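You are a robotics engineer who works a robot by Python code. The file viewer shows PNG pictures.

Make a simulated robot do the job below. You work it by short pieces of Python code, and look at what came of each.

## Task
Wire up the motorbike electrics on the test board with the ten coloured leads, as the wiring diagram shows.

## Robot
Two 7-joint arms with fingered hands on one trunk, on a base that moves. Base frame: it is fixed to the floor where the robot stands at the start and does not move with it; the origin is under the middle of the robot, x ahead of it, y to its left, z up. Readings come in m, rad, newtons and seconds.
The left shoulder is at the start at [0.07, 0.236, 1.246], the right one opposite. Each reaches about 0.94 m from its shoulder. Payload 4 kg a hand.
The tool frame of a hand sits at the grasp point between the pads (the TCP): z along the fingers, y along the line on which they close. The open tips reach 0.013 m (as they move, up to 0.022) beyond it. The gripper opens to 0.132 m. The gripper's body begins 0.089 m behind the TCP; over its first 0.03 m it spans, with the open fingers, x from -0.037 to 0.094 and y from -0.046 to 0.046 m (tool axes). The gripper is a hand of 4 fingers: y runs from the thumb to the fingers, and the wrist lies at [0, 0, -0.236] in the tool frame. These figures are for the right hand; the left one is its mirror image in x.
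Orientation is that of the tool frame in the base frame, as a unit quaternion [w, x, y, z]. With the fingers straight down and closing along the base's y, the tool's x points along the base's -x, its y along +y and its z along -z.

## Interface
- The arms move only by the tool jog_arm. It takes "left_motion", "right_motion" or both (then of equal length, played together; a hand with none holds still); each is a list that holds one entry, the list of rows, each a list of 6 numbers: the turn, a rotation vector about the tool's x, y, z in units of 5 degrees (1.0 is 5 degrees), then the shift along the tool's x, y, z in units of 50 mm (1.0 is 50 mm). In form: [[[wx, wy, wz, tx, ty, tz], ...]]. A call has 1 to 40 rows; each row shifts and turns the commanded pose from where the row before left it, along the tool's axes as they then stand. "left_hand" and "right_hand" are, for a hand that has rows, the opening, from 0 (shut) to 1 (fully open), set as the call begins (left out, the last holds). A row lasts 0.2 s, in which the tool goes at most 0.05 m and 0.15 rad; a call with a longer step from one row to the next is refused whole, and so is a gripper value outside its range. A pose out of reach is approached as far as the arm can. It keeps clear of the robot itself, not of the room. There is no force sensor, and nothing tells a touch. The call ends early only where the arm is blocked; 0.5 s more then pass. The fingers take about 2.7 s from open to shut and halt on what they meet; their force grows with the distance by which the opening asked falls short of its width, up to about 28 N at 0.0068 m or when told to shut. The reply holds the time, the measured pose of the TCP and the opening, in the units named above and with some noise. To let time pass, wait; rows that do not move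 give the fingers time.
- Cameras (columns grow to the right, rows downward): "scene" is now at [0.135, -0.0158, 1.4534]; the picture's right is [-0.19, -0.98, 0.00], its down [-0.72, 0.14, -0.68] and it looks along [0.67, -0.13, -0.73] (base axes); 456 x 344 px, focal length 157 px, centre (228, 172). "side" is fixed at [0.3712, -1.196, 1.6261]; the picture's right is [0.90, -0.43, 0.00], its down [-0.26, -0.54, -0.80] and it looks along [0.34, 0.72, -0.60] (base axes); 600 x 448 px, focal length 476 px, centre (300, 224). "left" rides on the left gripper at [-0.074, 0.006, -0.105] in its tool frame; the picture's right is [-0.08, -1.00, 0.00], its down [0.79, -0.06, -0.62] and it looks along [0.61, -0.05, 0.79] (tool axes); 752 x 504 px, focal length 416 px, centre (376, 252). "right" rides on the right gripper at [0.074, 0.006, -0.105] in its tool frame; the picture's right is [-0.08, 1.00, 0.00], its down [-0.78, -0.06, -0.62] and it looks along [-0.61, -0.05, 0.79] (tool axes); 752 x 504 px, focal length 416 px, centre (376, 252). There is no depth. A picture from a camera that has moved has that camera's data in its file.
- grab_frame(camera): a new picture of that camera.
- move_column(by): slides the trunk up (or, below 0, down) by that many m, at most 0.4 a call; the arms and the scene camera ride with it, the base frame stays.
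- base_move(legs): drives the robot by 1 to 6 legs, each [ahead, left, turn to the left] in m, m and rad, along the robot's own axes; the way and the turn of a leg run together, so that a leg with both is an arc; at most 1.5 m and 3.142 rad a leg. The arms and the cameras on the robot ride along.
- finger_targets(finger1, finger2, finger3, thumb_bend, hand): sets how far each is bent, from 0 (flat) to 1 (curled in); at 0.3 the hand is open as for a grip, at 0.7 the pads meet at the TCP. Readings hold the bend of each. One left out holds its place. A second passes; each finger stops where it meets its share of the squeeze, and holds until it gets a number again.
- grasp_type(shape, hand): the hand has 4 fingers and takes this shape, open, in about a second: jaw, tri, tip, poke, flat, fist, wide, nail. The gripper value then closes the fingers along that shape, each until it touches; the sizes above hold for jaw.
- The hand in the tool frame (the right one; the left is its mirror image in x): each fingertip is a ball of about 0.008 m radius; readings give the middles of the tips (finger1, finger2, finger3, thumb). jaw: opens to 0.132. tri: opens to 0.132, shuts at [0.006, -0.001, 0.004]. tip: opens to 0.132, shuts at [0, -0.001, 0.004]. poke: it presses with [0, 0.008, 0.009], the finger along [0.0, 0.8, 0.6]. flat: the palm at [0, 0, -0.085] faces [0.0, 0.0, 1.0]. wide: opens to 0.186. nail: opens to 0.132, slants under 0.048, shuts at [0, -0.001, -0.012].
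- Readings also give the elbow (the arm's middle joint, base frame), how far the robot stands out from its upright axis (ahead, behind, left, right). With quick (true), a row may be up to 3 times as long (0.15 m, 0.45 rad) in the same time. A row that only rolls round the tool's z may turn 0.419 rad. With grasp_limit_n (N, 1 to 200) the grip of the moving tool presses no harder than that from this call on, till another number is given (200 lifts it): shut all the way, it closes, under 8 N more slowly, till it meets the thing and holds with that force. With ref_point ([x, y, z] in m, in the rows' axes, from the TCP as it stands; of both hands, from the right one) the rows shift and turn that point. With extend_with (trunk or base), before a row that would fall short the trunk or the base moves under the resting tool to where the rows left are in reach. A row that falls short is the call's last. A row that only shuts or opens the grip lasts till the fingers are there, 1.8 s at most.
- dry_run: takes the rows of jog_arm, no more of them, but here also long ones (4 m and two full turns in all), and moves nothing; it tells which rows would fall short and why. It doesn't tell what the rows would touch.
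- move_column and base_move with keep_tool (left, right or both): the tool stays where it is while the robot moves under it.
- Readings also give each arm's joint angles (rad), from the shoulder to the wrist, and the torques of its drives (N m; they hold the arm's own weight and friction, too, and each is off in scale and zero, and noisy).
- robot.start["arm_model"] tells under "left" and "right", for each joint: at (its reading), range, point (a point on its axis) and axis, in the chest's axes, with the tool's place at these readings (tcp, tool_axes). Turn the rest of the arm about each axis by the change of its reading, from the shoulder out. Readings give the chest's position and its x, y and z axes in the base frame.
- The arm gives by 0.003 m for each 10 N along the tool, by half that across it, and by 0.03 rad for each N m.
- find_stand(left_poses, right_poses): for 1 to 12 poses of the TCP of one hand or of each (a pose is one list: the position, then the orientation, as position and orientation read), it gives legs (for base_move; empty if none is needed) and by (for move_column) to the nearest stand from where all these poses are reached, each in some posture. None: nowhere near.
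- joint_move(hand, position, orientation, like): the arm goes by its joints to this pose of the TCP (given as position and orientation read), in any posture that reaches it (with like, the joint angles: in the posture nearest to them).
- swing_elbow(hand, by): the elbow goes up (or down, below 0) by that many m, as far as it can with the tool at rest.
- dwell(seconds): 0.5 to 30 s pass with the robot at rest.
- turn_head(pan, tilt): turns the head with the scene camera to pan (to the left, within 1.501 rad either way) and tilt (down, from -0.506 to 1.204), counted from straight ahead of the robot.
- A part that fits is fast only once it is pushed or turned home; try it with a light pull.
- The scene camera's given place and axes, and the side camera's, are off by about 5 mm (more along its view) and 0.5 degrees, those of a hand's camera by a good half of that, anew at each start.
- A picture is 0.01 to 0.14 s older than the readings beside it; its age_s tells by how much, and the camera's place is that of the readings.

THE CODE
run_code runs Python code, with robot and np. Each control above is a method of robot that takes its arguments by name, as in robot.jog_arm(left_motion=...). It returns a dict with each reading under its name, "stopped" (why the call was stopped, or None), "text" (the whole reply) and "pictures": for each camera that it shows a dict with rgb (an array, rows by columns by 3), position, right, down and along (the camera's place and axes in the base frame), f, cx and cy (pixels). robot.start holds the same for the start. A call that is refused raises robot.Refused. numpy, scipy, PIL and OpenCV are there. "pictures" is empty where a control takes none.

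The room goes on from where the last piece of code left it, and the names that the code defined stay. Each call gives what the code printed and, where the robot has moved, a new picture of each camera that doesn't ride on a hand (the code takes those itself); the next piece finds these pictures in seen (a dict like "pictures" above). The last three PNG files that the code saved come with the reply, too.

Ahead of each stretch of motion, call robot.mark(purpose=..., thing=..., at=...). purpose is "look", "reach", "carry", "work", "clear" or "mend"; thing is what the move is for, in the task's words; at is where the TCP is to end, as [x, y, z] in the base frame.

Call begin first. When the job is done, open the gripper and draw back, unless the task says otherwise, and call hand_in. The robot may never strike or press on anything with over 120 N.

Request:
begin()

```text
The code runs in /workdir/runs/start0.
time_s: 0.0
left_position: [0.4648, 0.1394, 1.1379]
left_orientation: [-0.001, 0.0, 1.0, 0.0]
left_opening: 0.1321
left_shape: jaw
left_bend: [0.3, 0.3, 0.3, 0.3]
left_fingertips: [[-0.0226, 0.0745, 0.0046], [-0.0003, 0.0742, 0.0049], [0.022, 0.0737, 0.0049], [0.0001, -0.0764, 0.0039]]
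left_joint angles: [2.344, 0.532, -1.918, 1.941, -1.403, 0.634, -1.796]
left_joint torques: [14.72, 0.22, 5.5, -4.97, -0.08, 0.05, -0.13]
left_elbow: [0.3026, 0.3849, 1.4582]
right_position: [0.4554, -0.2493, 1.1404]
right_orientation: [0.0, 0.0, 1.0, 0.0]
right_opening: 0.1323
right_shape: jaw
right_bend: [0.3, 0.3, 0.3, 0.3]
right_fingertips: [[0.0232, 0.0739, 0.0061], [0.0002, 0.0737, 0.0048], [-0.0229, 0.0732, 0.0059], [-0.0001, -0.0753, 0.0042]]
right_joint angles: [-0.379, 2.548, 0.625, 2.056, -1.061, 0.749, 1.194]
right_joint torques: [12.89, 4.9, 5.38, -5.34, -0.09, -0.04, -0.05]
right_elbow: [0.2061, -0.4165, 1.5162]
trunk travel left (down, up): [-0.725, 0.215]
robot x, y, heading: [-0.0008, 0.0011, 0.003]
stands out: [0.565, 0.288, 0.46, 0.496]
chest position: [0.0027, -0.0009, 1.2458]
chest axes: [[1.0, 0.0, -0.0031], [0.0, 1.0, 0.0003], [0.0031, -0.0003, 1.0]]
head pan, tilt: [-0.188, 0.822]
at 0 s; pictures: scene, side
```

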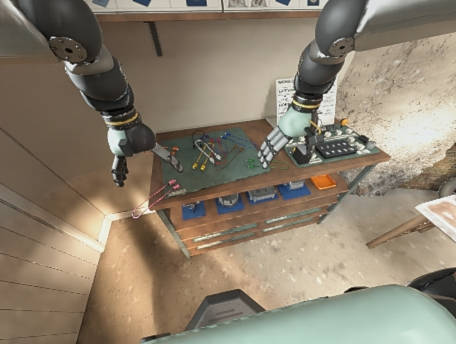

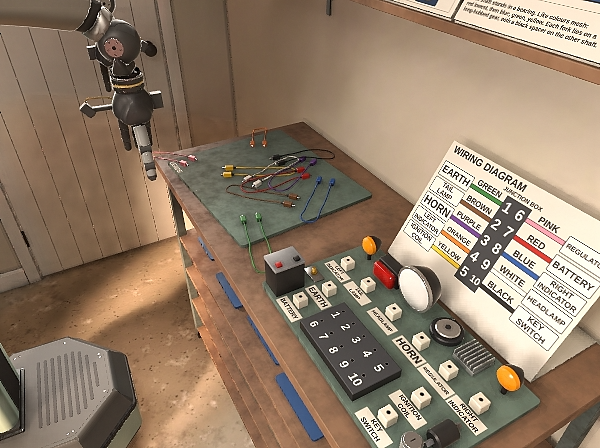

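```python
from PIL import Image
import cv2, json
print(robot.start.keys())
print(robot.start['arm_model'])
def save(p,name,s=1,crop=None):
    im=Image.fromarray(p['rgb'] if isinstance(p,dict) else p)
    if crop: im=im.crop(crop)
    if s!=1: im=im.resize((int(im.width*s),int(im.height*s)),Image.LANCZOS)
    im.save(name)
P={}
for c in ['scene','side','left','right']:
    r=robot.grab_frame(camera=c)
    P[c]=r['pictures'][c]
    print(c,{k:v for k,v in P[c].items() if k!='rgb'})
save(P['side'],'a.png',2.5)
save(P['left'],'b.png',1.5)
save(P['right'],'c.png',1.5)
```

```text
dict_keys(['stopped', 'text', 'time_s', 'left_position', 'left_orientation', 'left_opening', 'left_shape', 'left_bend', 'left_fingertips', 'left_joint angles', 'left_joint torques', 'left_elbow', 'right_position', 'right_orientation', 'right_opening', 'right_shape', 'right_bend', 'right_fingertips', 'right_joint angles', 'right_joint torques', 'right_elbow', 'trunk travel left (down, up)', 'robot x, y, heading', 'stands out', 'chest position', 'chest axes', 'head pan, tilt', 'pictures', 'arm_model'])
{'left': {'at': [2.3445, 0.5325, -1.91742, 1.94168, -1.40377, 0.63425, -1.79577], 'range': [[-1.15192, 2.96706], [-0.40143, 2.56563], [-2.56563, 2.56563], [0.03491, 2.51327], [-1.46608, 1.46608], [-2.00713, 2.00713], [-3.00197, 3.00197]], 'point': [[0.0662, 0.1626, 0.0004], [0.0662, 0.2359, 0.0004], [0.1302, 0.2888, 0.0633], [0.2978, 0.3869, 0.213], [0.4111, 0.1294, 0.1947], [0.4567, 0.1398, 0.1317], [0.4569, 0.1398, 0.0767]], 'axis': [[0.0, -1.0, 0.0003], [-0.701, 0.0002, 0.7132], [-0.6144, -0.5079, -0.6037], [0.5362, 0.2925, -0.7918], [-0.7824, -0.1798, -0.5963], [-0.2232, 0.9748, -0.001], [-0.0047, 0.0, 1.0]], 'slides': [False, False, False, False, False, False, False], 'tcp': [0.4578, 0.1398, -0.1047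], 'tool_axes': [[-1.0, -0.0001, -0.0047], [-0.0001, 1.0, 0.0], [0.0047, 0.0, -1.0]]}, 'right': {'at': [-0.37856, 2.5487, 0.62553, 2.05582, -1.06151, 0.74962, 1.1945], 'range': [[-1.15192, 2.96706], [-0.40143, 2.56563], [-2.56563, 2.56563], [0.03491, 2.51327], [-1.46608, 1.46608], [-2.00713, 2.00713], [-3.00197, 3.00197]], 'point': [[0.0662, -0.1619, 0.0005], [0.0662, -0.2352, 0.0006], [0.0979, -0.2934, 0.081], [0.1992, -0.4139, 0.2688], [0.3974, -0.229, 0.1913], [0.4475, -0.2487, 0.1342], [0.4479, -0.2488, 0.0792]], 'axis': [[0.0, -1.0, 0.0003], [-0.9303, 0.0001, 0.3667], [0.3041, -0.5586, 0.7717], [-0.3786, 0.6725, 0.636], [0.6766, -0.2678, 0.686], [0.3669, 0.9303, 0.0013], [0.0064, -0.0011, -1.0]], 'slides': [False, False, False, False, False, False, False], 'tcp': [0.449, -0.249, -0.1022], 'tool_axes': [[-1.0, -0.0006, -0.0064], [-0.0006, 1.0, -0.0011], [0.0064, -0.0011, -1.0]]}}
scene {'position': array([ 0.135 , -0.0158,  1.4534]), 'right': array([-1.876e-01, -9.822e-01,  3.000e-04]), 'down': array([-0.7218,  0.1377, -0.6783]), 'along': array([ 0.6662, -0.1275, -0.7348]), 'f': 157.4, 'cx': 228.0, 'cy': 172.0, 'age_s': 0.042}
side {'position': array([ 0.3712, -1.196 ,  1.6261]), 'right': array([ 0.9041, -0.4273,  0.    ]), 'down': array([-0.2554, -0.5403, -0.8018]), 'along': array([ 0.3426,  0.7249, -0.5976]), 'f': 475.5, 'cx': 300.0, 'cy': 224.0, 'age_s': 0.046}
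left {'position': array([0.5382, 0.1451, 1.2434]), 'right': array([ 7.72e-02, -9.97e-01, -8.00e-04]), 'down': array([-0.7837, -0.0612,  0.6182]), 'along': array([-0.6163, -0.0471, -0.7861]), 'f': 416.4, 'cx': 376.0, 'cy': 252.0, 'age_s': 0.028}
right {'position': array([ 0.3826, -0.2441,  1.2448]), 'right': array([ 0.0781,  0.9969, -0.0013]), 'down': array([ 0.7848, -0.0607,  0.6168]), 'along': array([ 0.6149, -0.0492, -0.7871]), 'f': 416.4, 'cx': 376.0, 'cy': 252.0, 'age_s': 0.046}
at 0 s; pictures: a.png, b.png, c.png
```

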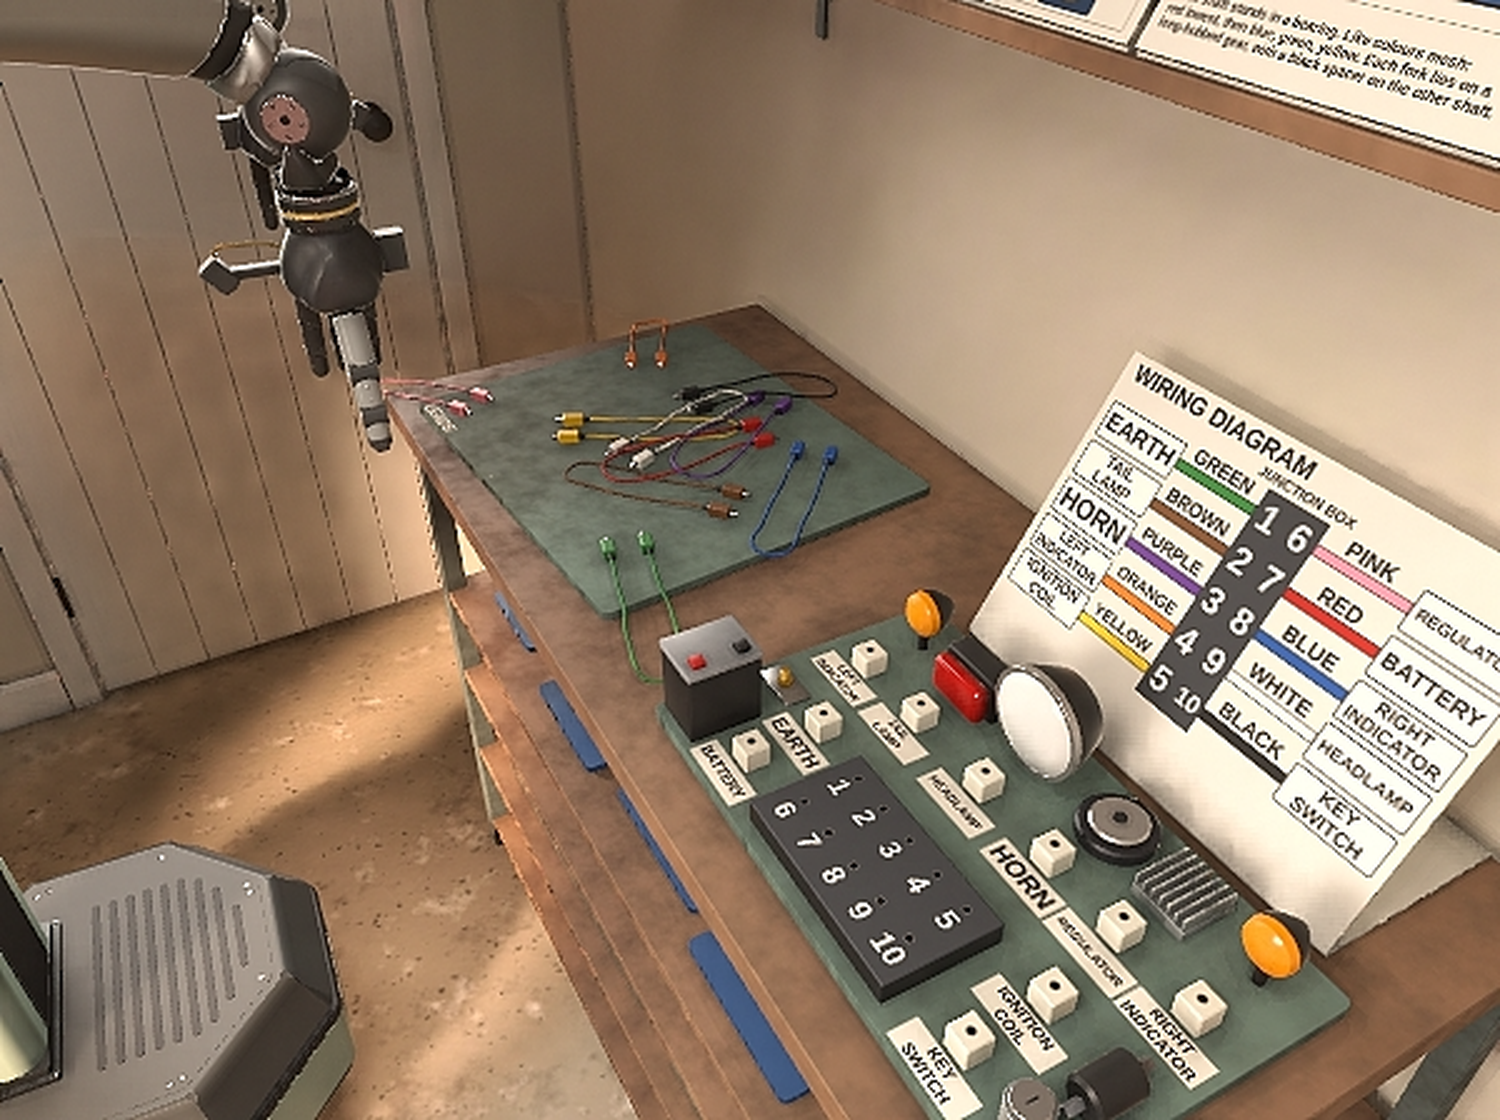

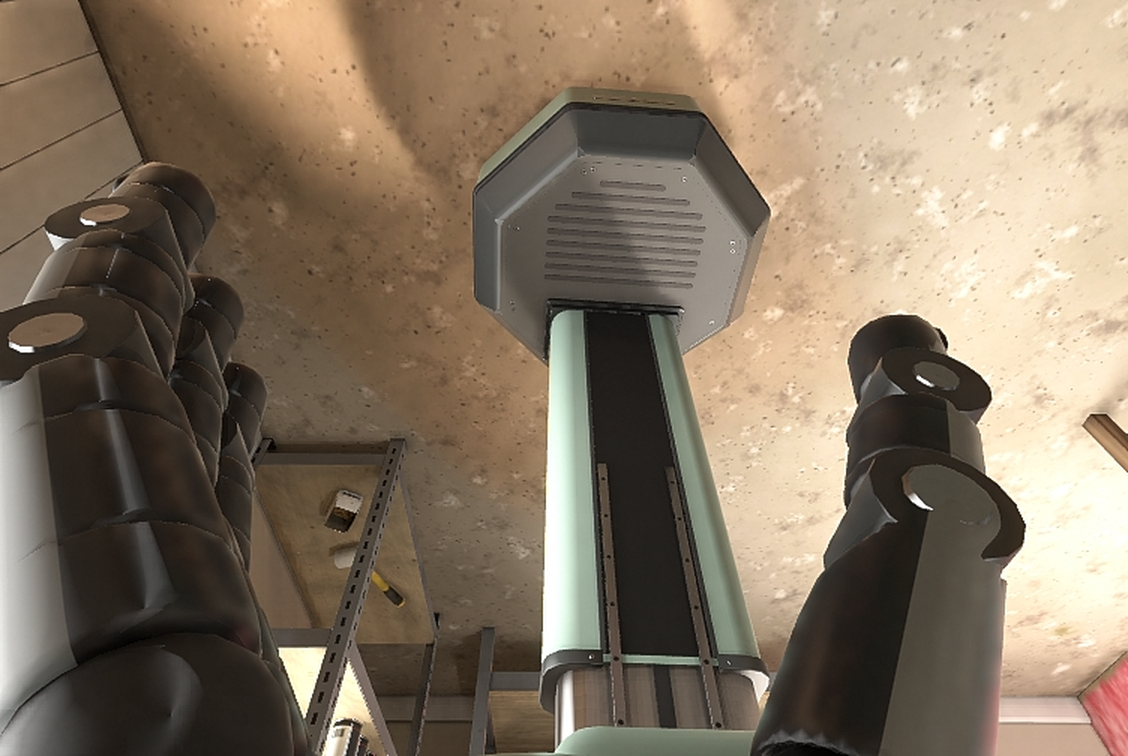

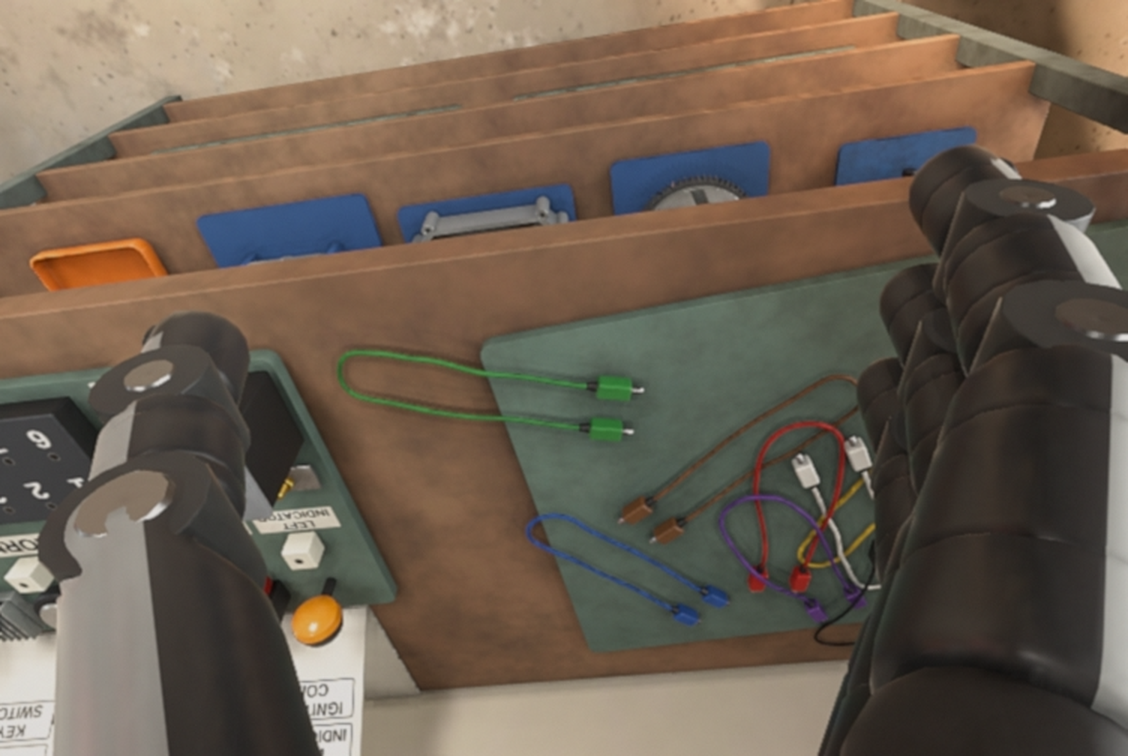

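```python
save(P['scene'],'a.png',5,(110,70,410,260))
save(P['side'],'b.png',5,(140,110,390,280))
save(P['side'],'c.png',4.5,(250,130,600,448))
```

```text
at 0 s; pictures: a.png, b.png, c.png
```

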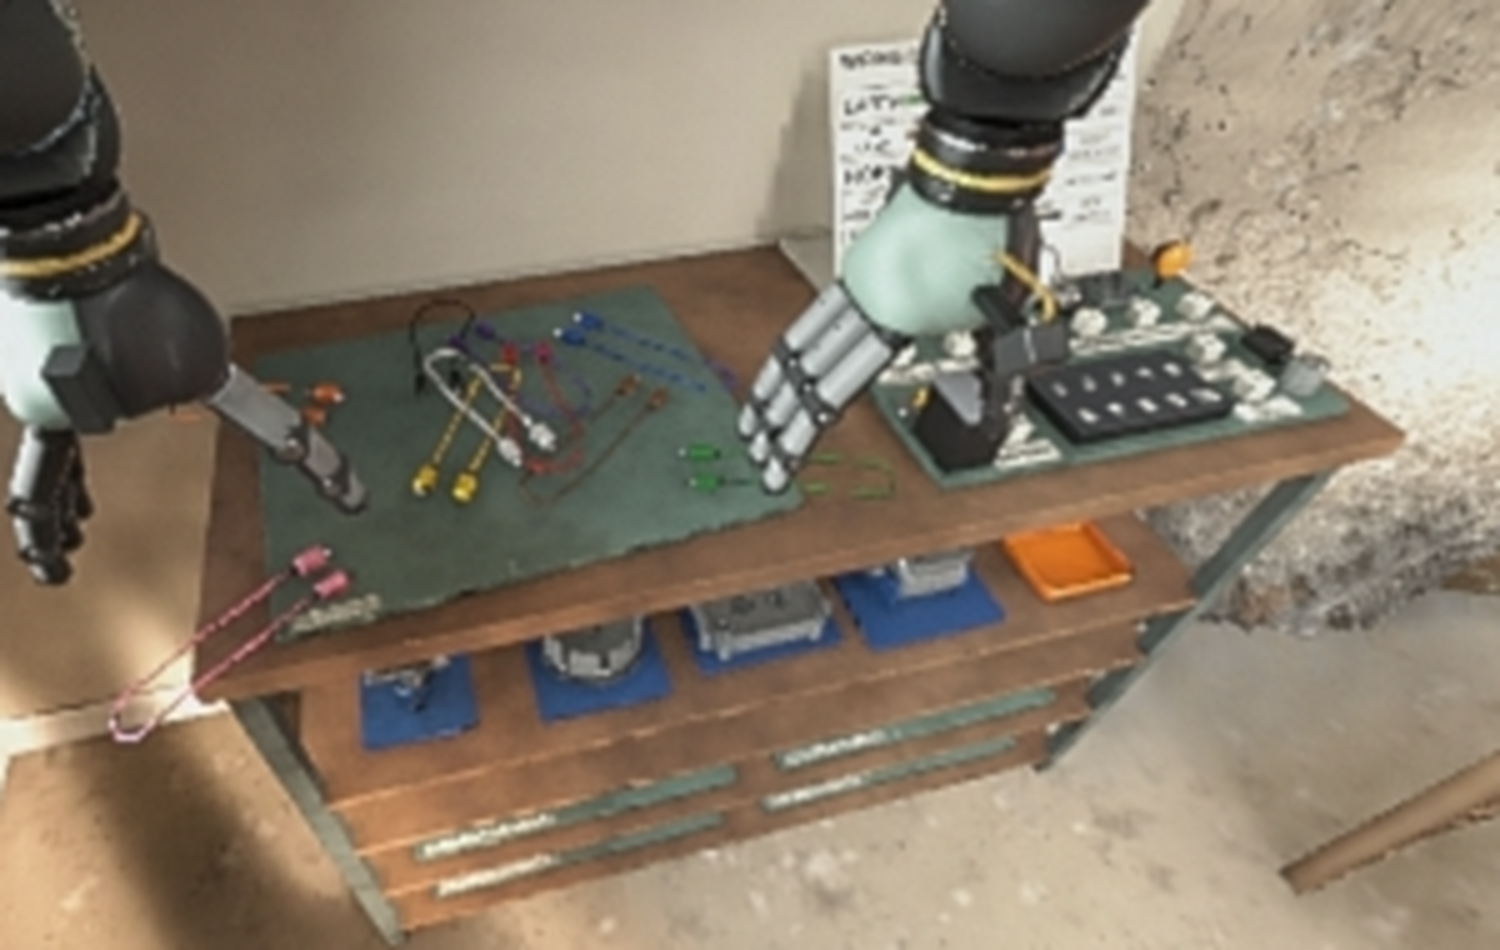

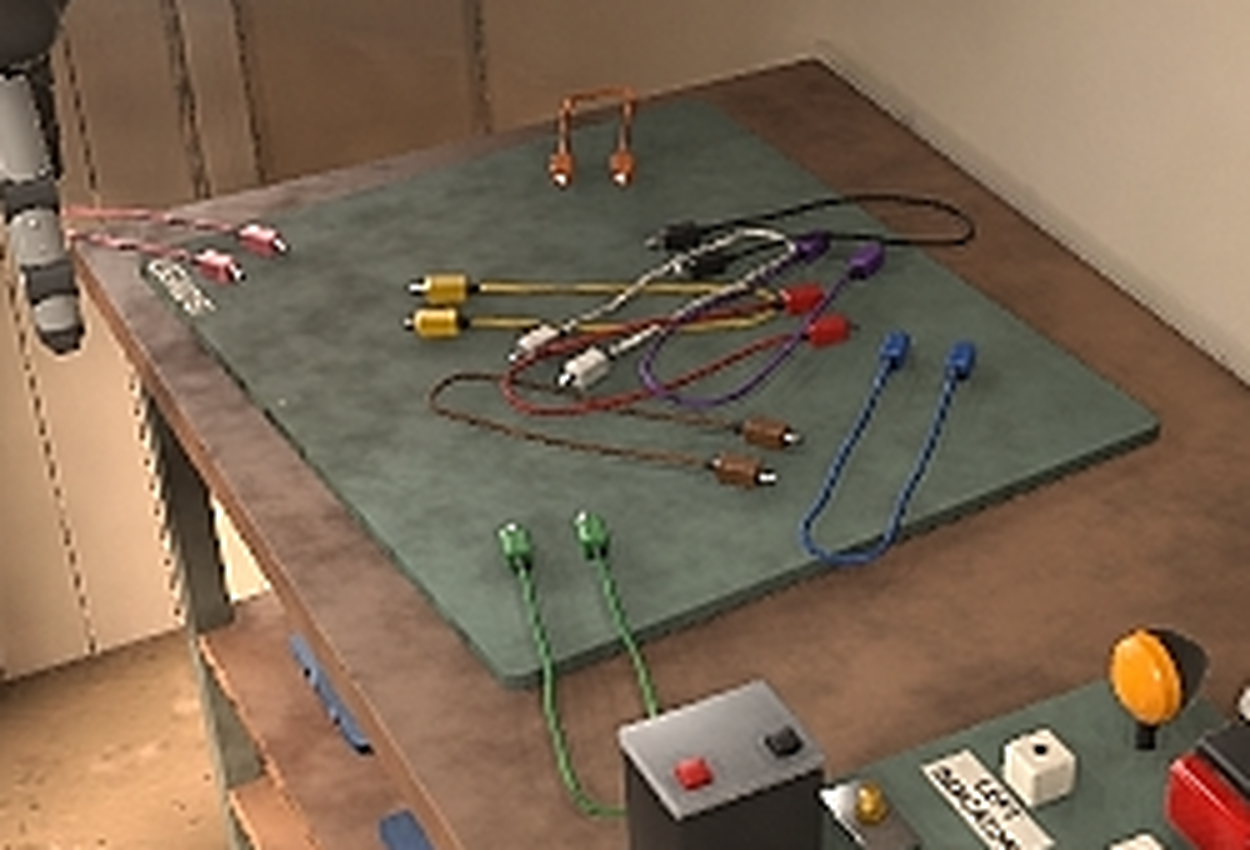

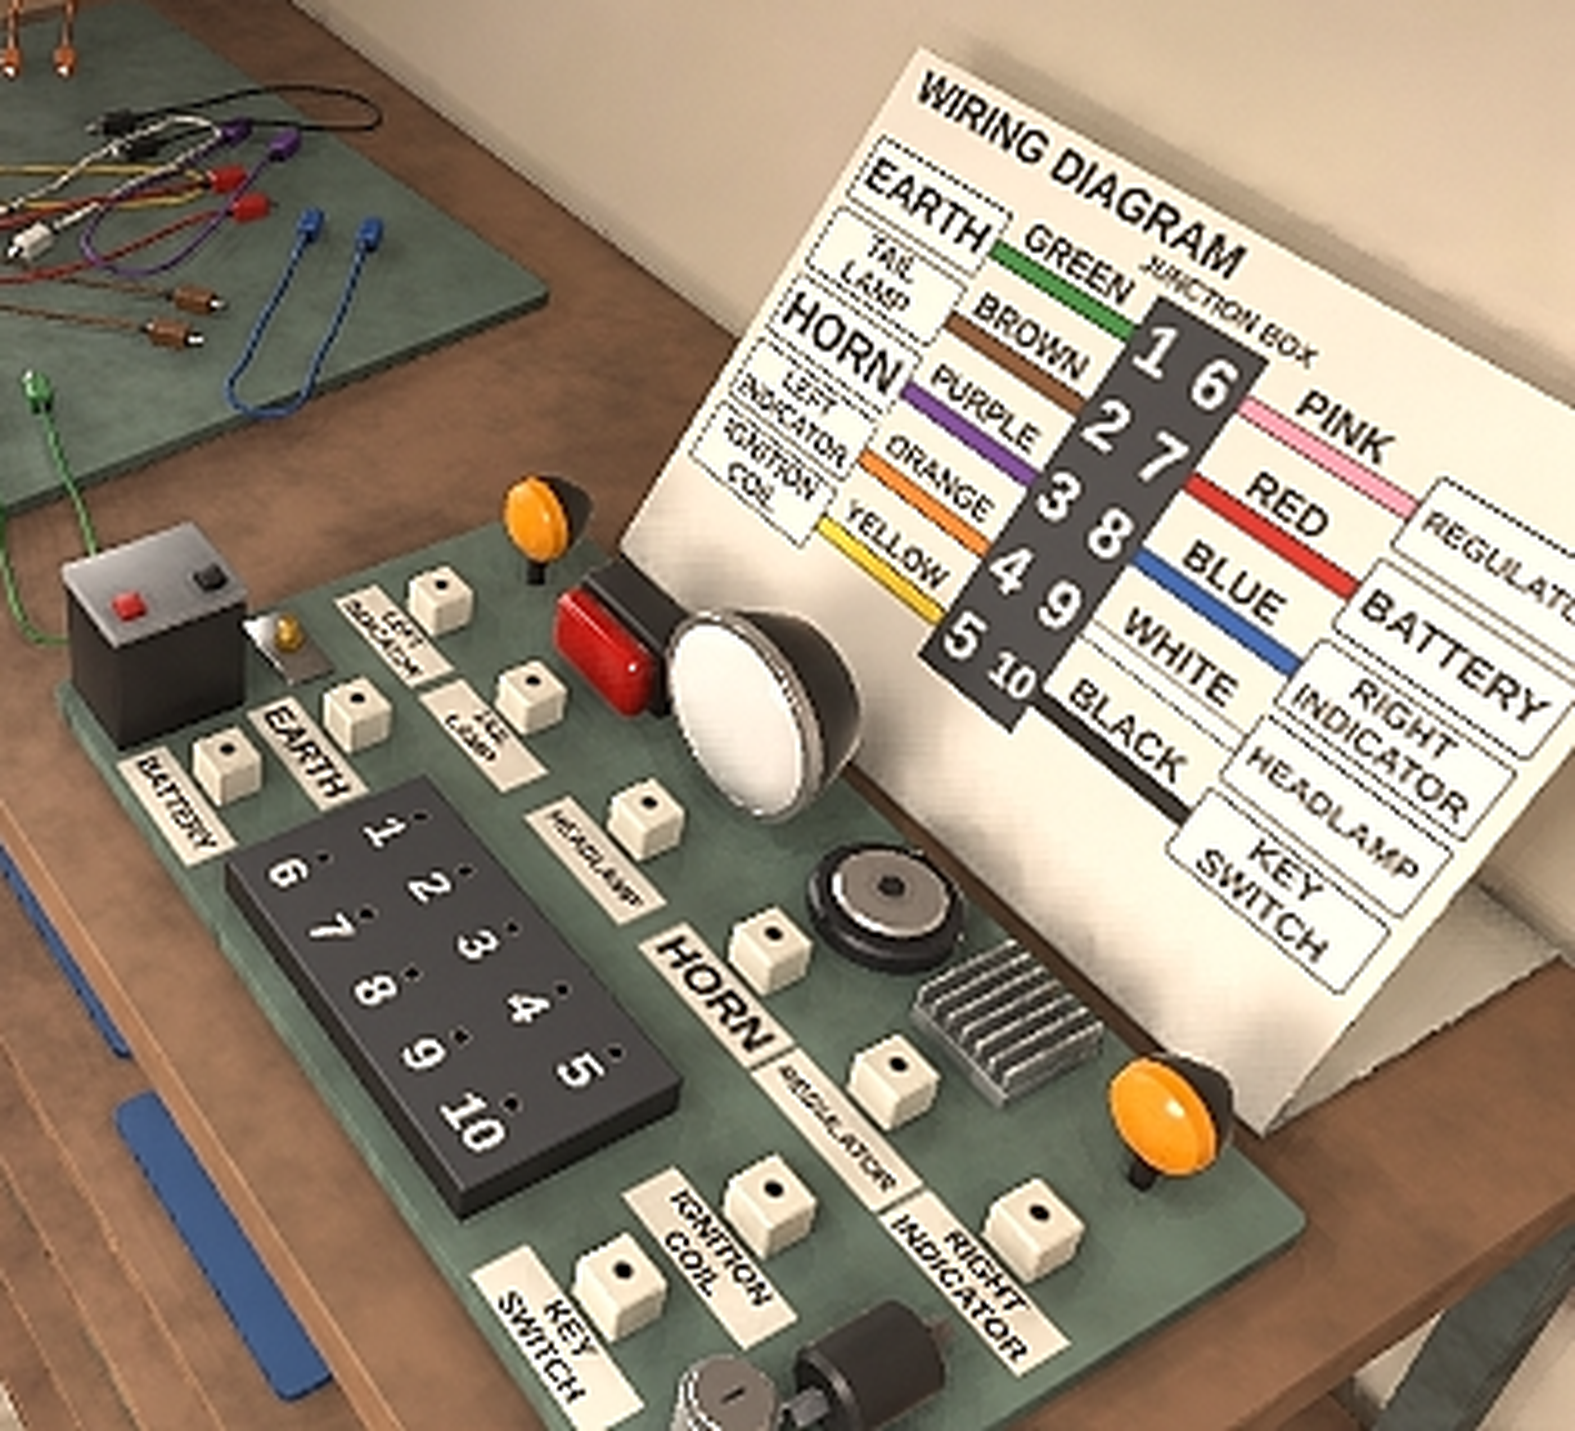

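```python
from scipy.spatial.transform import Rotation as Rot
from scipy.optimize import least_squares
np.set_printoptions(precision=4,suppress=True,linewidth=150)
def ray(p,u,v):
    d=p['along']+p['right']*(u-p['cx'])/p['f']+p['down']*(v-p['cy'])/p['f']
    return p['position'],d/np.linalg.norm(d)
def proj(p,X):
    X=np.asarray(X,float)-p['position']
    z=X@p['along']
    return np.stack([p['cx']+p['f']*(X@p['right'])/z,p['cy']+p['f']*(X@p['down'])/z],-1)
def onz(p,u,v,z):
    o,d=ray(p,u,v); return o+d*(z-o[2])/d[2]
def tri(obs):
    A=np.zeros((3,3));b=np.zeros(3)
    for p,u,v in obs:
        o,d=ray(p,u,v);M=np.eye(3)-np.outer(d,d);A+=M;b+=M@o
    X=np.linalg.solve(A,b)
    return X,[np.round(proj(p,X)-[u,v],1) for p,u,v in obs]
S=lambda u,v:(P['side'],140+u/5,110+v/5)
S2=lambda u,v:(P['side'],250+u/4.5,130+v/4.5)
C=lambda u,v:(P['scene'],110+u/5,70+v/5)
Rr=lambda u,v:(P['right'],u/1.5,v/1.5)
print('green a',tri([S(514,541),Rr(613,388),C(703,482)]))
print('green b',tri([S(590,531),Rr(605,429),C(700,452)]))
print('brown a',tri([S(737,471),Rr(636,511)]))
print('brown b',tri([S(767,433),Rr(668,530)]))
print('blue a',tri([S(895,349),Rr(714,596),C(573,337)]))
print('blue b',tri([S(960,358),Rr(685,614),C(588,320)]))
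print('mat corner',tri([S(505,678),Rr(483,345)]))
print('mat corner2',tri([S(1160,422),Rr(590,651)]))
print('table far corner',tri([S(815,58),C(232,316)]))
print('left ind socket',tri([S2(443,585),Rr(302,557)]))
print('pink',tri([S(260,238),C(312,560)]),tri([S(217,265),C(331,583)]))
print('yellow',tri([S(445,289),C(426,478)]),tri([S(437,323),C(465,487)]))
```

```text
green a (array([ 0.6617, -0.2307,  0.8985]), [array([-0.5,  1.1]), array([ 0.8, -2.4]), array([-0.1, -1.1])])
green b (array([ 0.7011, -0.2388,  0.8992]), [array([-0.4,  0.7]), array([-0.1, -1.5]), array([-0.2, -0.7])])
brown a (array([ 0.7969, -0.2168,  0.8994]), [array([ 0.2, -0.5]), array([-0.4, -1.1])])
brown b (array([ 0.8272, -0.1889,  0.898 ]), [array([ 0.1, -0.2]), array([-0.2, -0.5])])
blue a (array([ 0.9278, -0.1441,  0.8986]), [array([-0.6,  0.6]), array([-1.4, -1.4]), array([-0.4, -0.7])])
blue b (array([ 0.9579, -0.1694,  0.8989]), [array([-0.4,  0.6]), array([-0.5, -1.1]), array([-0.2, -0.6])])
mat corner (array([ 0.6261, -0.3202,  0.8895]), [array([ 0.2, -0.2]), array([-0.2, -0.6])])
mat corner2 (array([ 1.0343, -0.2674,  0.8935]), [array([ 0. , -0.1]), array([-0.1, -0.2])])
table far corner (array([1.0774, 0.2737, 0.8797]), [array([-0.1,  0.4]), array([-0.1, -0.3])])
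left ind socket (array([ 0.8187, -0.5056,  0.916 ]), [array([-0.1,  0.2]), array([0.1, 0.4])])
pink (array([0.6289, 0.1484, 0.8969]), [array([-0.4,  0.6]), array([-0.2, -0.4])]) (array([0.5975, 0.1301, 0.8959]), [array([-0.1,  0.1]), array([-0. , -0.1])])
yellow (array([0.7156, 0.0409, 0.8957]), [array([-0.2,  0.3]), array([-0.1, -0.2])]) (array([0.6976, 0.0038, 0.8952]), [array([-0.4,  0.6]), array([-0.1, -0.4])])
at 0 s; pictures: none, as the robot has not moved
```

```python
def ortho(p,z,x0,x1,y0,y1,res=0.0005,grid=0.05):
    # picture: up = +x, left = +y
    xs=np.arange(x1,x0,-res); ys=np.arange(y1,y0,-res)
    X,Y=np.meshgrid(xs,ys,indexing='ij')
    uv=proj(p,np.stack([X,Y,np.full_like(X,z)],-1)).astype(np.float32)
    im=cv2.remap(p['rgb'],uv[...,0]-0.5,uv[...,1]-0.5,cv2.INTER_CUBIC)
    if grid:
        for x in np.arange(np.ceil(x0/grid)*grid,x1,grid):
            r=int((x1-x)/res); cv2.line(im,(0,r),(12,r),(255,255,0),1); cv2.putText(im,'%.2f'%x,(14,r+4),0,0.4,(255,255,0),1)
            for y in np.arange(np.ceil(y0/grid)*grid,y1,grid):
                c=int((y1-y)/res); cv2.drawMarker(im,(c,r),(255,255,0),cv2.MARKER_CROSS,5,1)
        for y in np.arange(np.ceil(y0/grid)*grid,y1,grid):
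            c=int((y1-y)/res); cv2.putText(im,'%.2f'%y,(c-15,12),0,0.4,(255,255,0),1)
    return im
save(ortho(P['side'],0.897,0.45,1.12,-0.5,0.35,0.0006),'a.png')
save(ortho(P['side'],0.916,0.5,1.05,-1.05,-0.4,0.0005),'b.png')
save(P['right'],'c.png',4,(300,220,620,450))
```

```text
at 0 s; pictures: a.png, b.png, c.png
```

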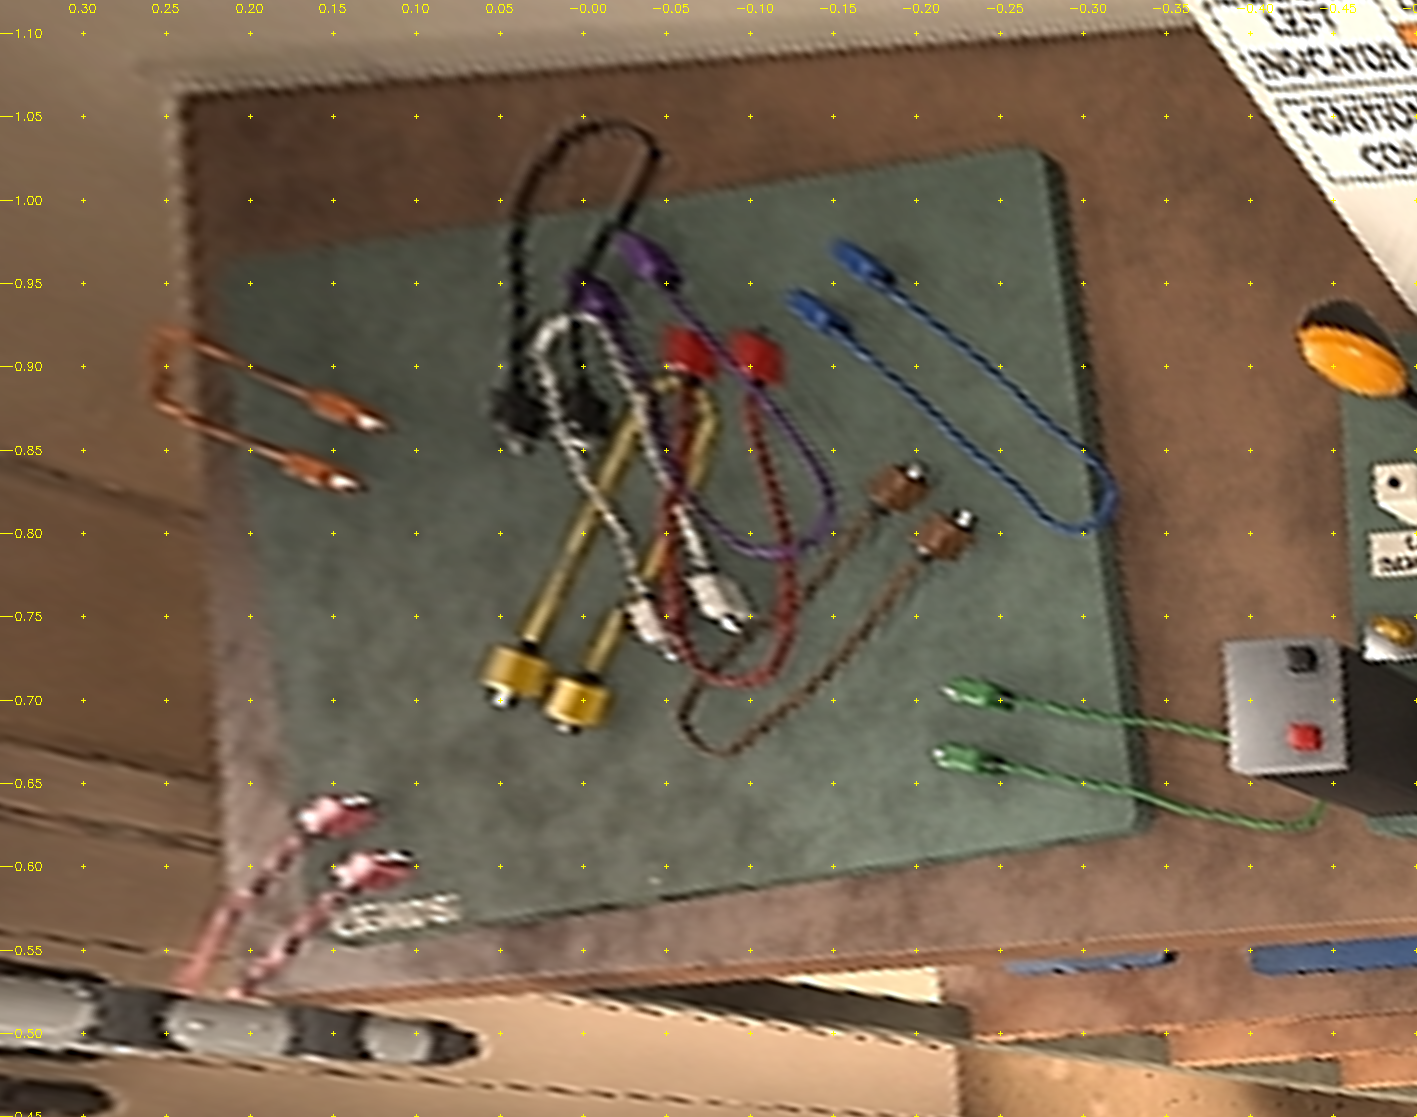

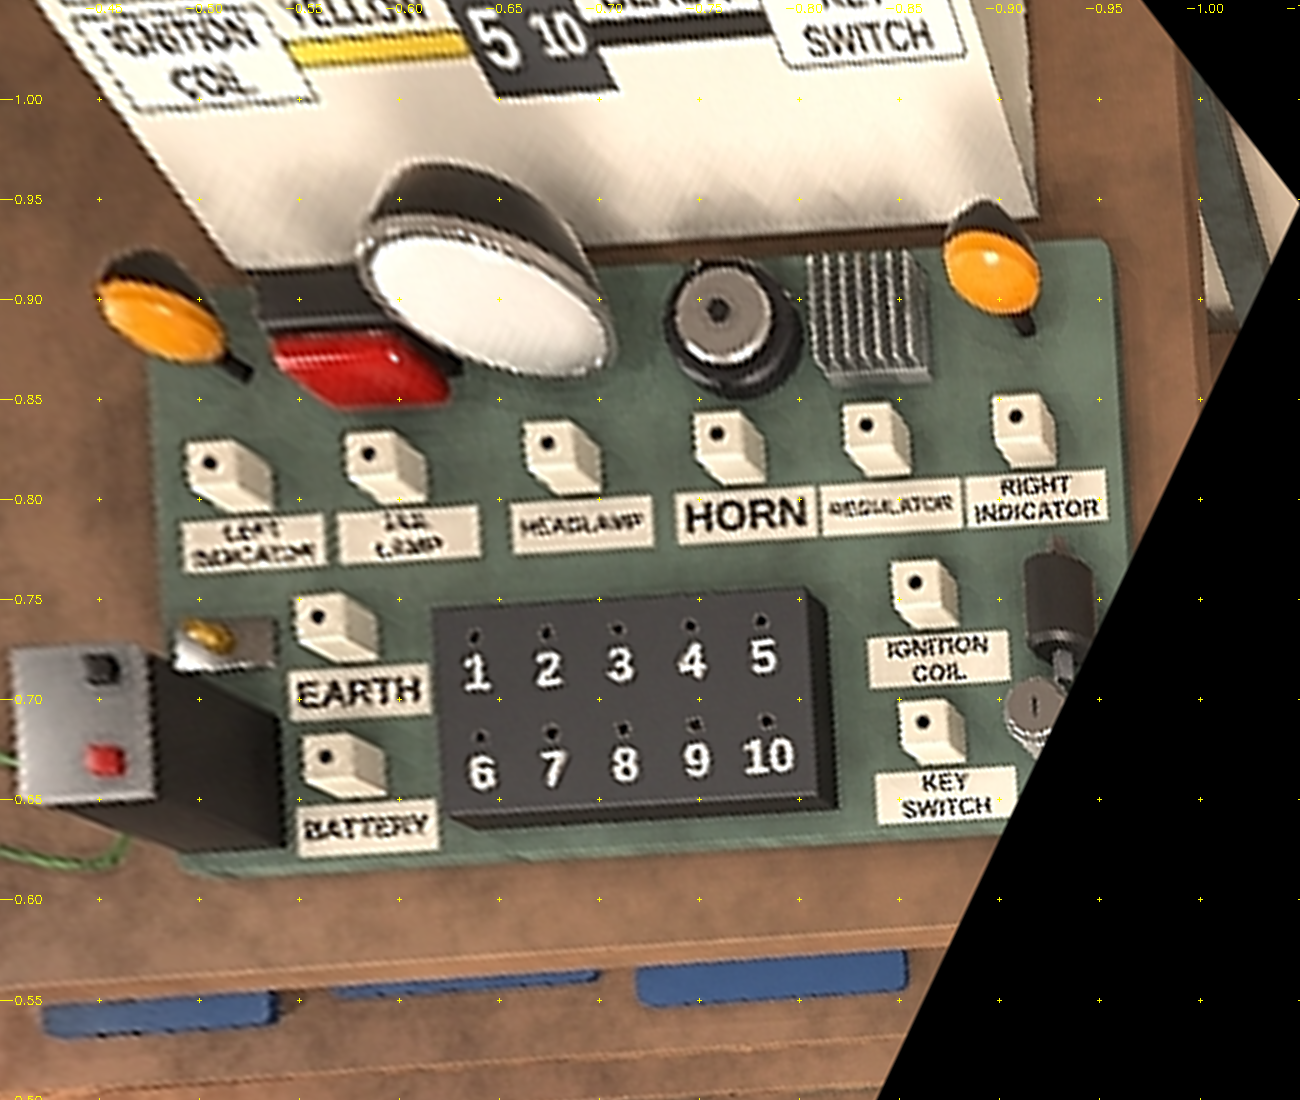

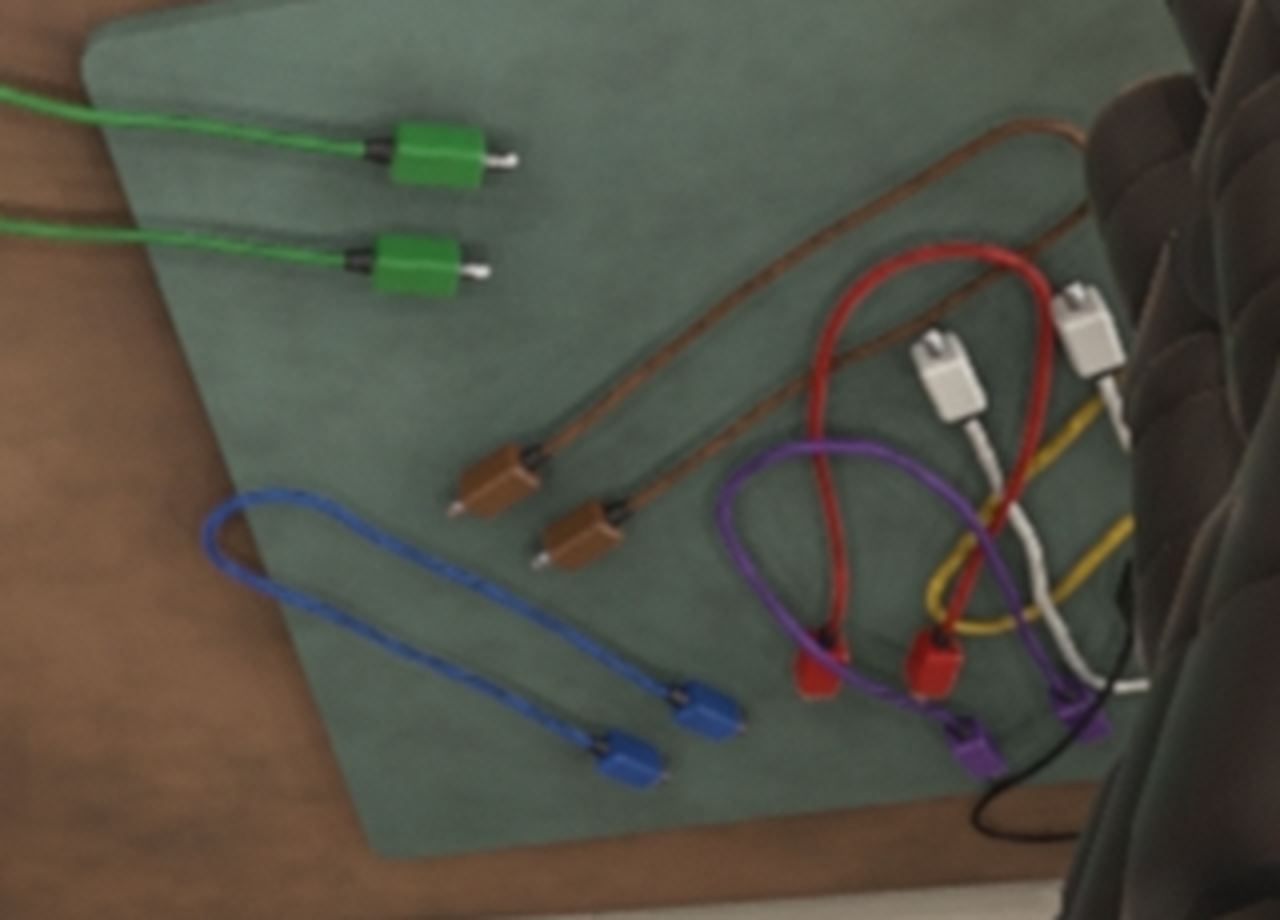

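```python
import time, os
print(os.cpu_count())
print([m for m in dir(robot) if not m.startswith('_')])
# cord apexes
print('blue apex',tri([S(830,558),Rr(533,522)]))
print('brown apex',tri([S(435,395),Rr(845,378),C(530,500)]))
print('red apex',tri([S(507,385),Rr(812,424)]))
print('purple apex',tri([S(655,390),Rr(745,500)]))
print('black apex',tri([S(968,222),Rr(820,640),C(445,301)]))
print('green apex',tri([Rr(340,372),C(893,478)]))
print('battery top corners')
print(tri([S2(65,572),Rr(245,375)]))
print('indicator',tri([S2(535,520),Rr(316,620)]))
print('right indicator',tri([S2(1165,1115),C(1170,262)]))
print('table front left corner',tri([S(72,240),C(190,695)]))
print('table front right',onz(P['scene'],110+1405/5,70+428/5,0.882))
print('tail socket',tri([S2(533,681),Rr(27,582)]))
print('J6',tri([S2(322,858),Rr(8,461)]))
print('J1',tri([S2(419,816),Rr(75,508)]))
print('J2',tri([S2(464,870),Rr(40,510)]))
save(P['right'],'a.png',4,(0,200,300,480))
```

```text
2
['Refused', 'start']
blue apex (array([ 0.8099, -0.3054,  0.8953]), [array([ 0.2, -0.4]), array([-0.3, -0.9])])
brown apex (array([ 0.6762, -0.06  ,  0.8869]), [array([0.2, 0.6]), array([ 2.8, -1.4]), array([ 0.3, -0.5])])
red apex (array([ 0.7112, -0.0843,  0.8994]), [array([-0.1,  0.3]), array([0.3, 0.8])])
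purple apex (array([ 0.7855, -0.1282,  0.9034]), [array([ 0.2, -0.4]), array([-0.5, -1. ])])
black apex (array([ 1.0572, -0.0042,  0.8813]), [array([0.6, 1.3]), array([5.9, 1. ]), array([ 0.9, -0.2])])
green apex (array([ 0.6569, -0.44  ,  0.8651]), [array([-2. , -2.1]), array([-0.5, -0.4])])
battery top corners
(array([ 0.6207, -0.4593,  0.9454]), [array([-5.8,  5.8]), array([ 5.3, 18.2])])
indicator (array([ 0.8728, -0.5038,  0.9406]), [array([ 0.3, -0.7]), array([-0.3, -1.3])])
right indicator (array([ 0.8928, -0.9074,  0.9372]), [array([-1.8,  2.7]), array([-0.3, -0.8])])
table front left corner (array([0.5261, 0.2503, 0.868 ]), [array([-0.6,  0.8]), array([-0.3, -0.7])])
table front right [ 0.606  -1.0134  0.882 ]
tail socket (array([ 0.7582, -0.6602,  0.9902]), [array([-4.6,  6.8]), array([ 3.1, 14.2])])
J6 (array([ 0.6692, -0.6578,  0.9373]), [array([-0.8,  0.9]), array([0.8, 2. ])])
J1 (array([ 0.7249, -0.647 ,  0.9299]), [array([ 0.2, -0.3]), array([-0.1, -0.5])])
J2 (array([ 0.7287, -0.6797,  0.9266]), [array([ 0.2, -0.3]), array([-0.1, -0.5])])
at 0 s; pictures: a.png
```

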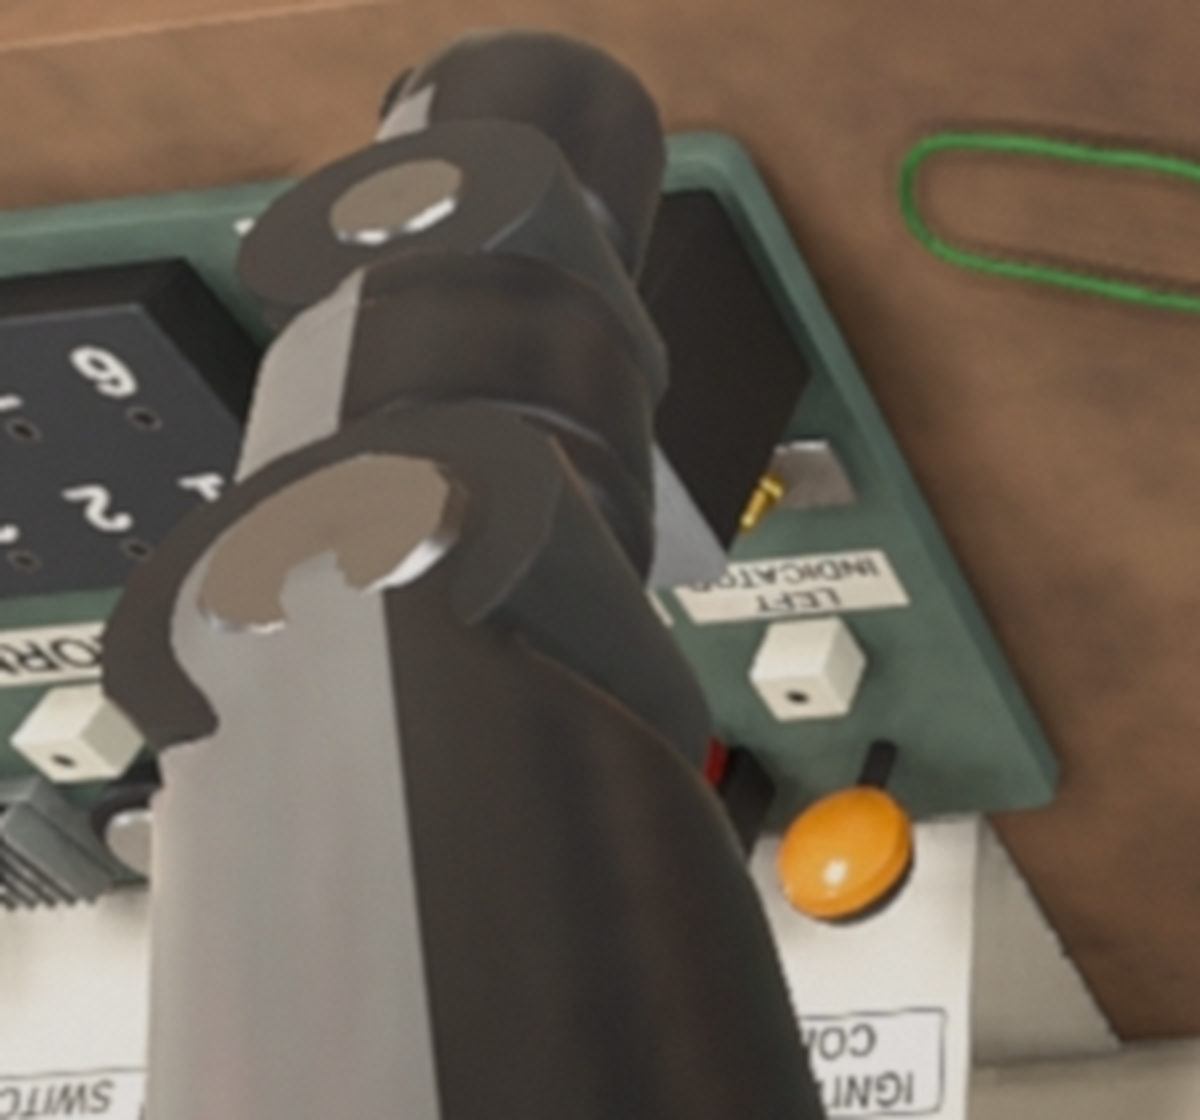

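```python
AM=robot.start['arm_model']
def rotm(ax,a):
    ax=np.asarray(ax,float); ax=ax/np.linalg.norm(ax)
    K=np.array([[0,-ax[2],ax[1]],[ax[2],0,-ax[0]],[-ax[1],ax[0],0]])
    return np.eye(3)+np.sin(a)*K+(1-np.cos(a))*K@K
MOD={}
for h in ['left','right']:
    m=AM[h]
    MOD[h]=dict(at=np.array(m['at']),rng=np.array(m['range']),pt=np.array(m['point']),ax=np.array(m['axis'])/np.linalg.norm(m['axis'],axis=1)[:,None],tcp=np.array(m['tcp']),R=np.array(m['tool_axes']).T)
def fk(h,q,full=False):
    m=MOD[h];R=np.eye(3);t=np.zeros(3);pts=[];axs=[]
    for i in range(7):
        pts.append(R@m['pt'][i]+t);axs.append(R@m['ax'][i])
        Ri=rotm(m['ax'][i],q[i]-m['at'][i]);ti=m['pt'][i]-Ri@m['pt'][i]
        t=R@ti+t;R=R@Ri
    p=R@m['tcp']+t;Rt=R@m['R']
    if full: return p,Rt,np.array(pts),np.array(axs)
    return p,Rt
def logR(R): return Rot.from_matrix(R).as_rotvec()
def ik(h,p,R,q0,iters=60,center=0.05,margin=0.03):
    m=MOD[h];q=np.array(q0,float);lo=m['rng'][:,0]+margin;hi=m['rng'][:,1]-margin;mid=(lo+hi)/2;w=(hi-lo)/2
    for it in range(iters):
        pc,Rc,pts,axs=fk(h,q,True)
        e=np.r_[p-pc,0.25*logR(R@Rc.T)]
        J=np.vstack([np.cross(axs,pc-pts).T,0.25*axs.T])
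        g=-center*((q-mid)/w)**5*(it<iters-10)
        act=np.ones(7)
        for k in range(3):
            Ja=J*act
            Jp=Ja.T@np.linalg.inv(Ja@Ja.T+1e-4*np.eye(6))
            dq=Jp@e+(np.eye(7)-Jp@Ja)@(g*act)
            bad=((q<=lo+1e-6)&(dq<0))|((q>=hi-1e-6)&(dq>0))
            if not (bad&(act>0)).any(): break
            act[bad]=0
        n=np.abs(dq).max()
        if n>0.3:dq*=0.3/n
        q=np.clip(q+dq,lo,hi)
        if np.linalg.norm(e)<1e-4 and n<2e-3: break
    pc,Rc=fk(h,q)
    return q,np.linalg.norm(np.r_[p-pc,0.25*logR(R@Rc.T)])
for h in ['left','right']:
    p,R,pts,axs=fk(h,np.zeros(7),True);print(h,p,R,pts,axs,sep='\n')
```

```text
left
[ 0.0691  0.2356 -0.942 ]
[[ 0.0002  1.      0.003 ]
 [ 1.     -0.0002 -0.0002]
 [-0.0002  0.003  -1.    ]]
[[ 0.0662  0.1626  0.0004]
 [ 0.0662  0.2359  0.0004]
 [ 0.0665  0.2359 -0.1038]
 [ 0.0987  0.2358 -0.3469]
 [ 0.0681  0.2358 -0.6271]
 [ 0.0683  0.2357 -0.7056]
 [ 0.0685  0.2357 -0.7606]]
[[ 0.     -1.      0.0003]
 [ 1.     -0.      0.0031]
 [-0.003   0.0002  1.    ]
 [-0.0001 -1.      0.0002]
 [ 1.     -0.0001  0.003 ]
 [-0.0002 -1.      0.0003]
 [-0.003   0.0002  1.    ]]
right
[ 0.0689 -0.2354 -0.9417]
[[-0.0001  1.      0.003 ]
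 [ 1.      0.0001 -0.0002]
 [-0.0002  0.003  -1.    ]]
[[ 0.0662 -0.1619  0.0005]
 [ 0.0662 -0.2352  0.0006]
 [ 0.0665 -0.2352 -0.1036]
 [ 0.0986 -0.2353 -0.3465]
 [ 0.068  -0.2354 -0.6268]
 [ 0.0683 -0.2354 -0.7053]
 [ 0.0684 -0.2354 -0.7603]]
[[ 0.     -1.      0.0003]
 [-1.     -0.     -0.0031]
 [ 0.0031 -0.0002 -1.    ]
 [ 0.     -1.      0.0002]
 [-1.     -0.0001 -0.003 ]
 [ 0.0001 -1.      0.0002]
 [ 0.003  -0.0002 -1.    ]]
at 0 s; pictures: none, as the robot has not moved
```

```python
robot.mark(purpose='reach',thing='plugs of the leads',at=[0.70,-0.24,0.90])
r=robot.grasp_type(shape='tip',hand='right')
print(r['text'])
def grab(c):
    global LAST
    r=robot.grab_frame(camera=c); p=r['pictures'][c]; p['r']={k:v for k,v in r.items() if k not in('pictures','text')}
    return p
pr=grab('right');ps=grab('scene');pd=grab('side')
print(pr['r'])
save(pr,'a.png',1.5);save(ps,'b.png',6,(230,60,370,200));save(pd,'c.png',5,(60,30,220,200))
```

```text
time_s: 0.9
left_position: [0.4651, 0.1393, 1.1383]
left_orientation: [-0.001, 0.0, 1.0, 0.001]
left_opening: 0.1321
left_shape: jaw
left_bend: [0.3, 0.3, 0.3, 0.3]
left_fingertips: [[-0.0226, 0.0745, 0.0046], [-0.0003, 0.0742, 0.0049], [0.022, 0.0737, 0.0049], [0.0001, -0.0764, 0.0039]]
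left_joint angles: [2.344, 0.531, -1.918, 1.939, -1.405, 0.635, -1.798]
left_joint torques: [14.8, 0.29, 5.99, -4.6, -0.04, 0.08, -0.14]
left_elbow: [0.3026, 0.3849, 1.4582]
right_position: [0.4557, -0.2495, 1.1406]
right_orientation: [0.0, 0.0, 1.0, 0.0]
right_opening: 0.1324
right_shape: tip
right_bend: [0.04, 0.3, 0.04, 0.25]
right_fingertips: [[0.0228, 0.0999, -0.0104], [0.0002, 0.0737, 0.0048], [-0.0232, 0.1, -0.0102], [0.0002, -0.0758, 0.0035]]
right_joint angles: [-0.379, 2.55, 0.625, 2.054, -1.061, 0.75, 1.192]
right_joint torques: [13.11, 4.74, 5.28, -5.41, -0.03, -0.03, -0.03]
right_elbow: [0.2061, -0.4165, 1.5162]
trunk travel left (down, up): [-0.725, 0.215]
robot x, y, heading: [-0.0008, 0.0011, 0.003]
stands out: [0.566, 0.288, 0.459, 0.495]
chest position: [0.0027, -0.0009, 1.2458]
chest axes: [[1.0, 0.0, -0.0031], [0.0, 1.0, 0.0003], [0.0031, -0.0003, 1.0]]
head pan, tilt: [-0.188, 0.822]
{'stopped': None, 'taken': ''}
at 1 s; pictures: scene, side, a.png, b.png, c.png
```

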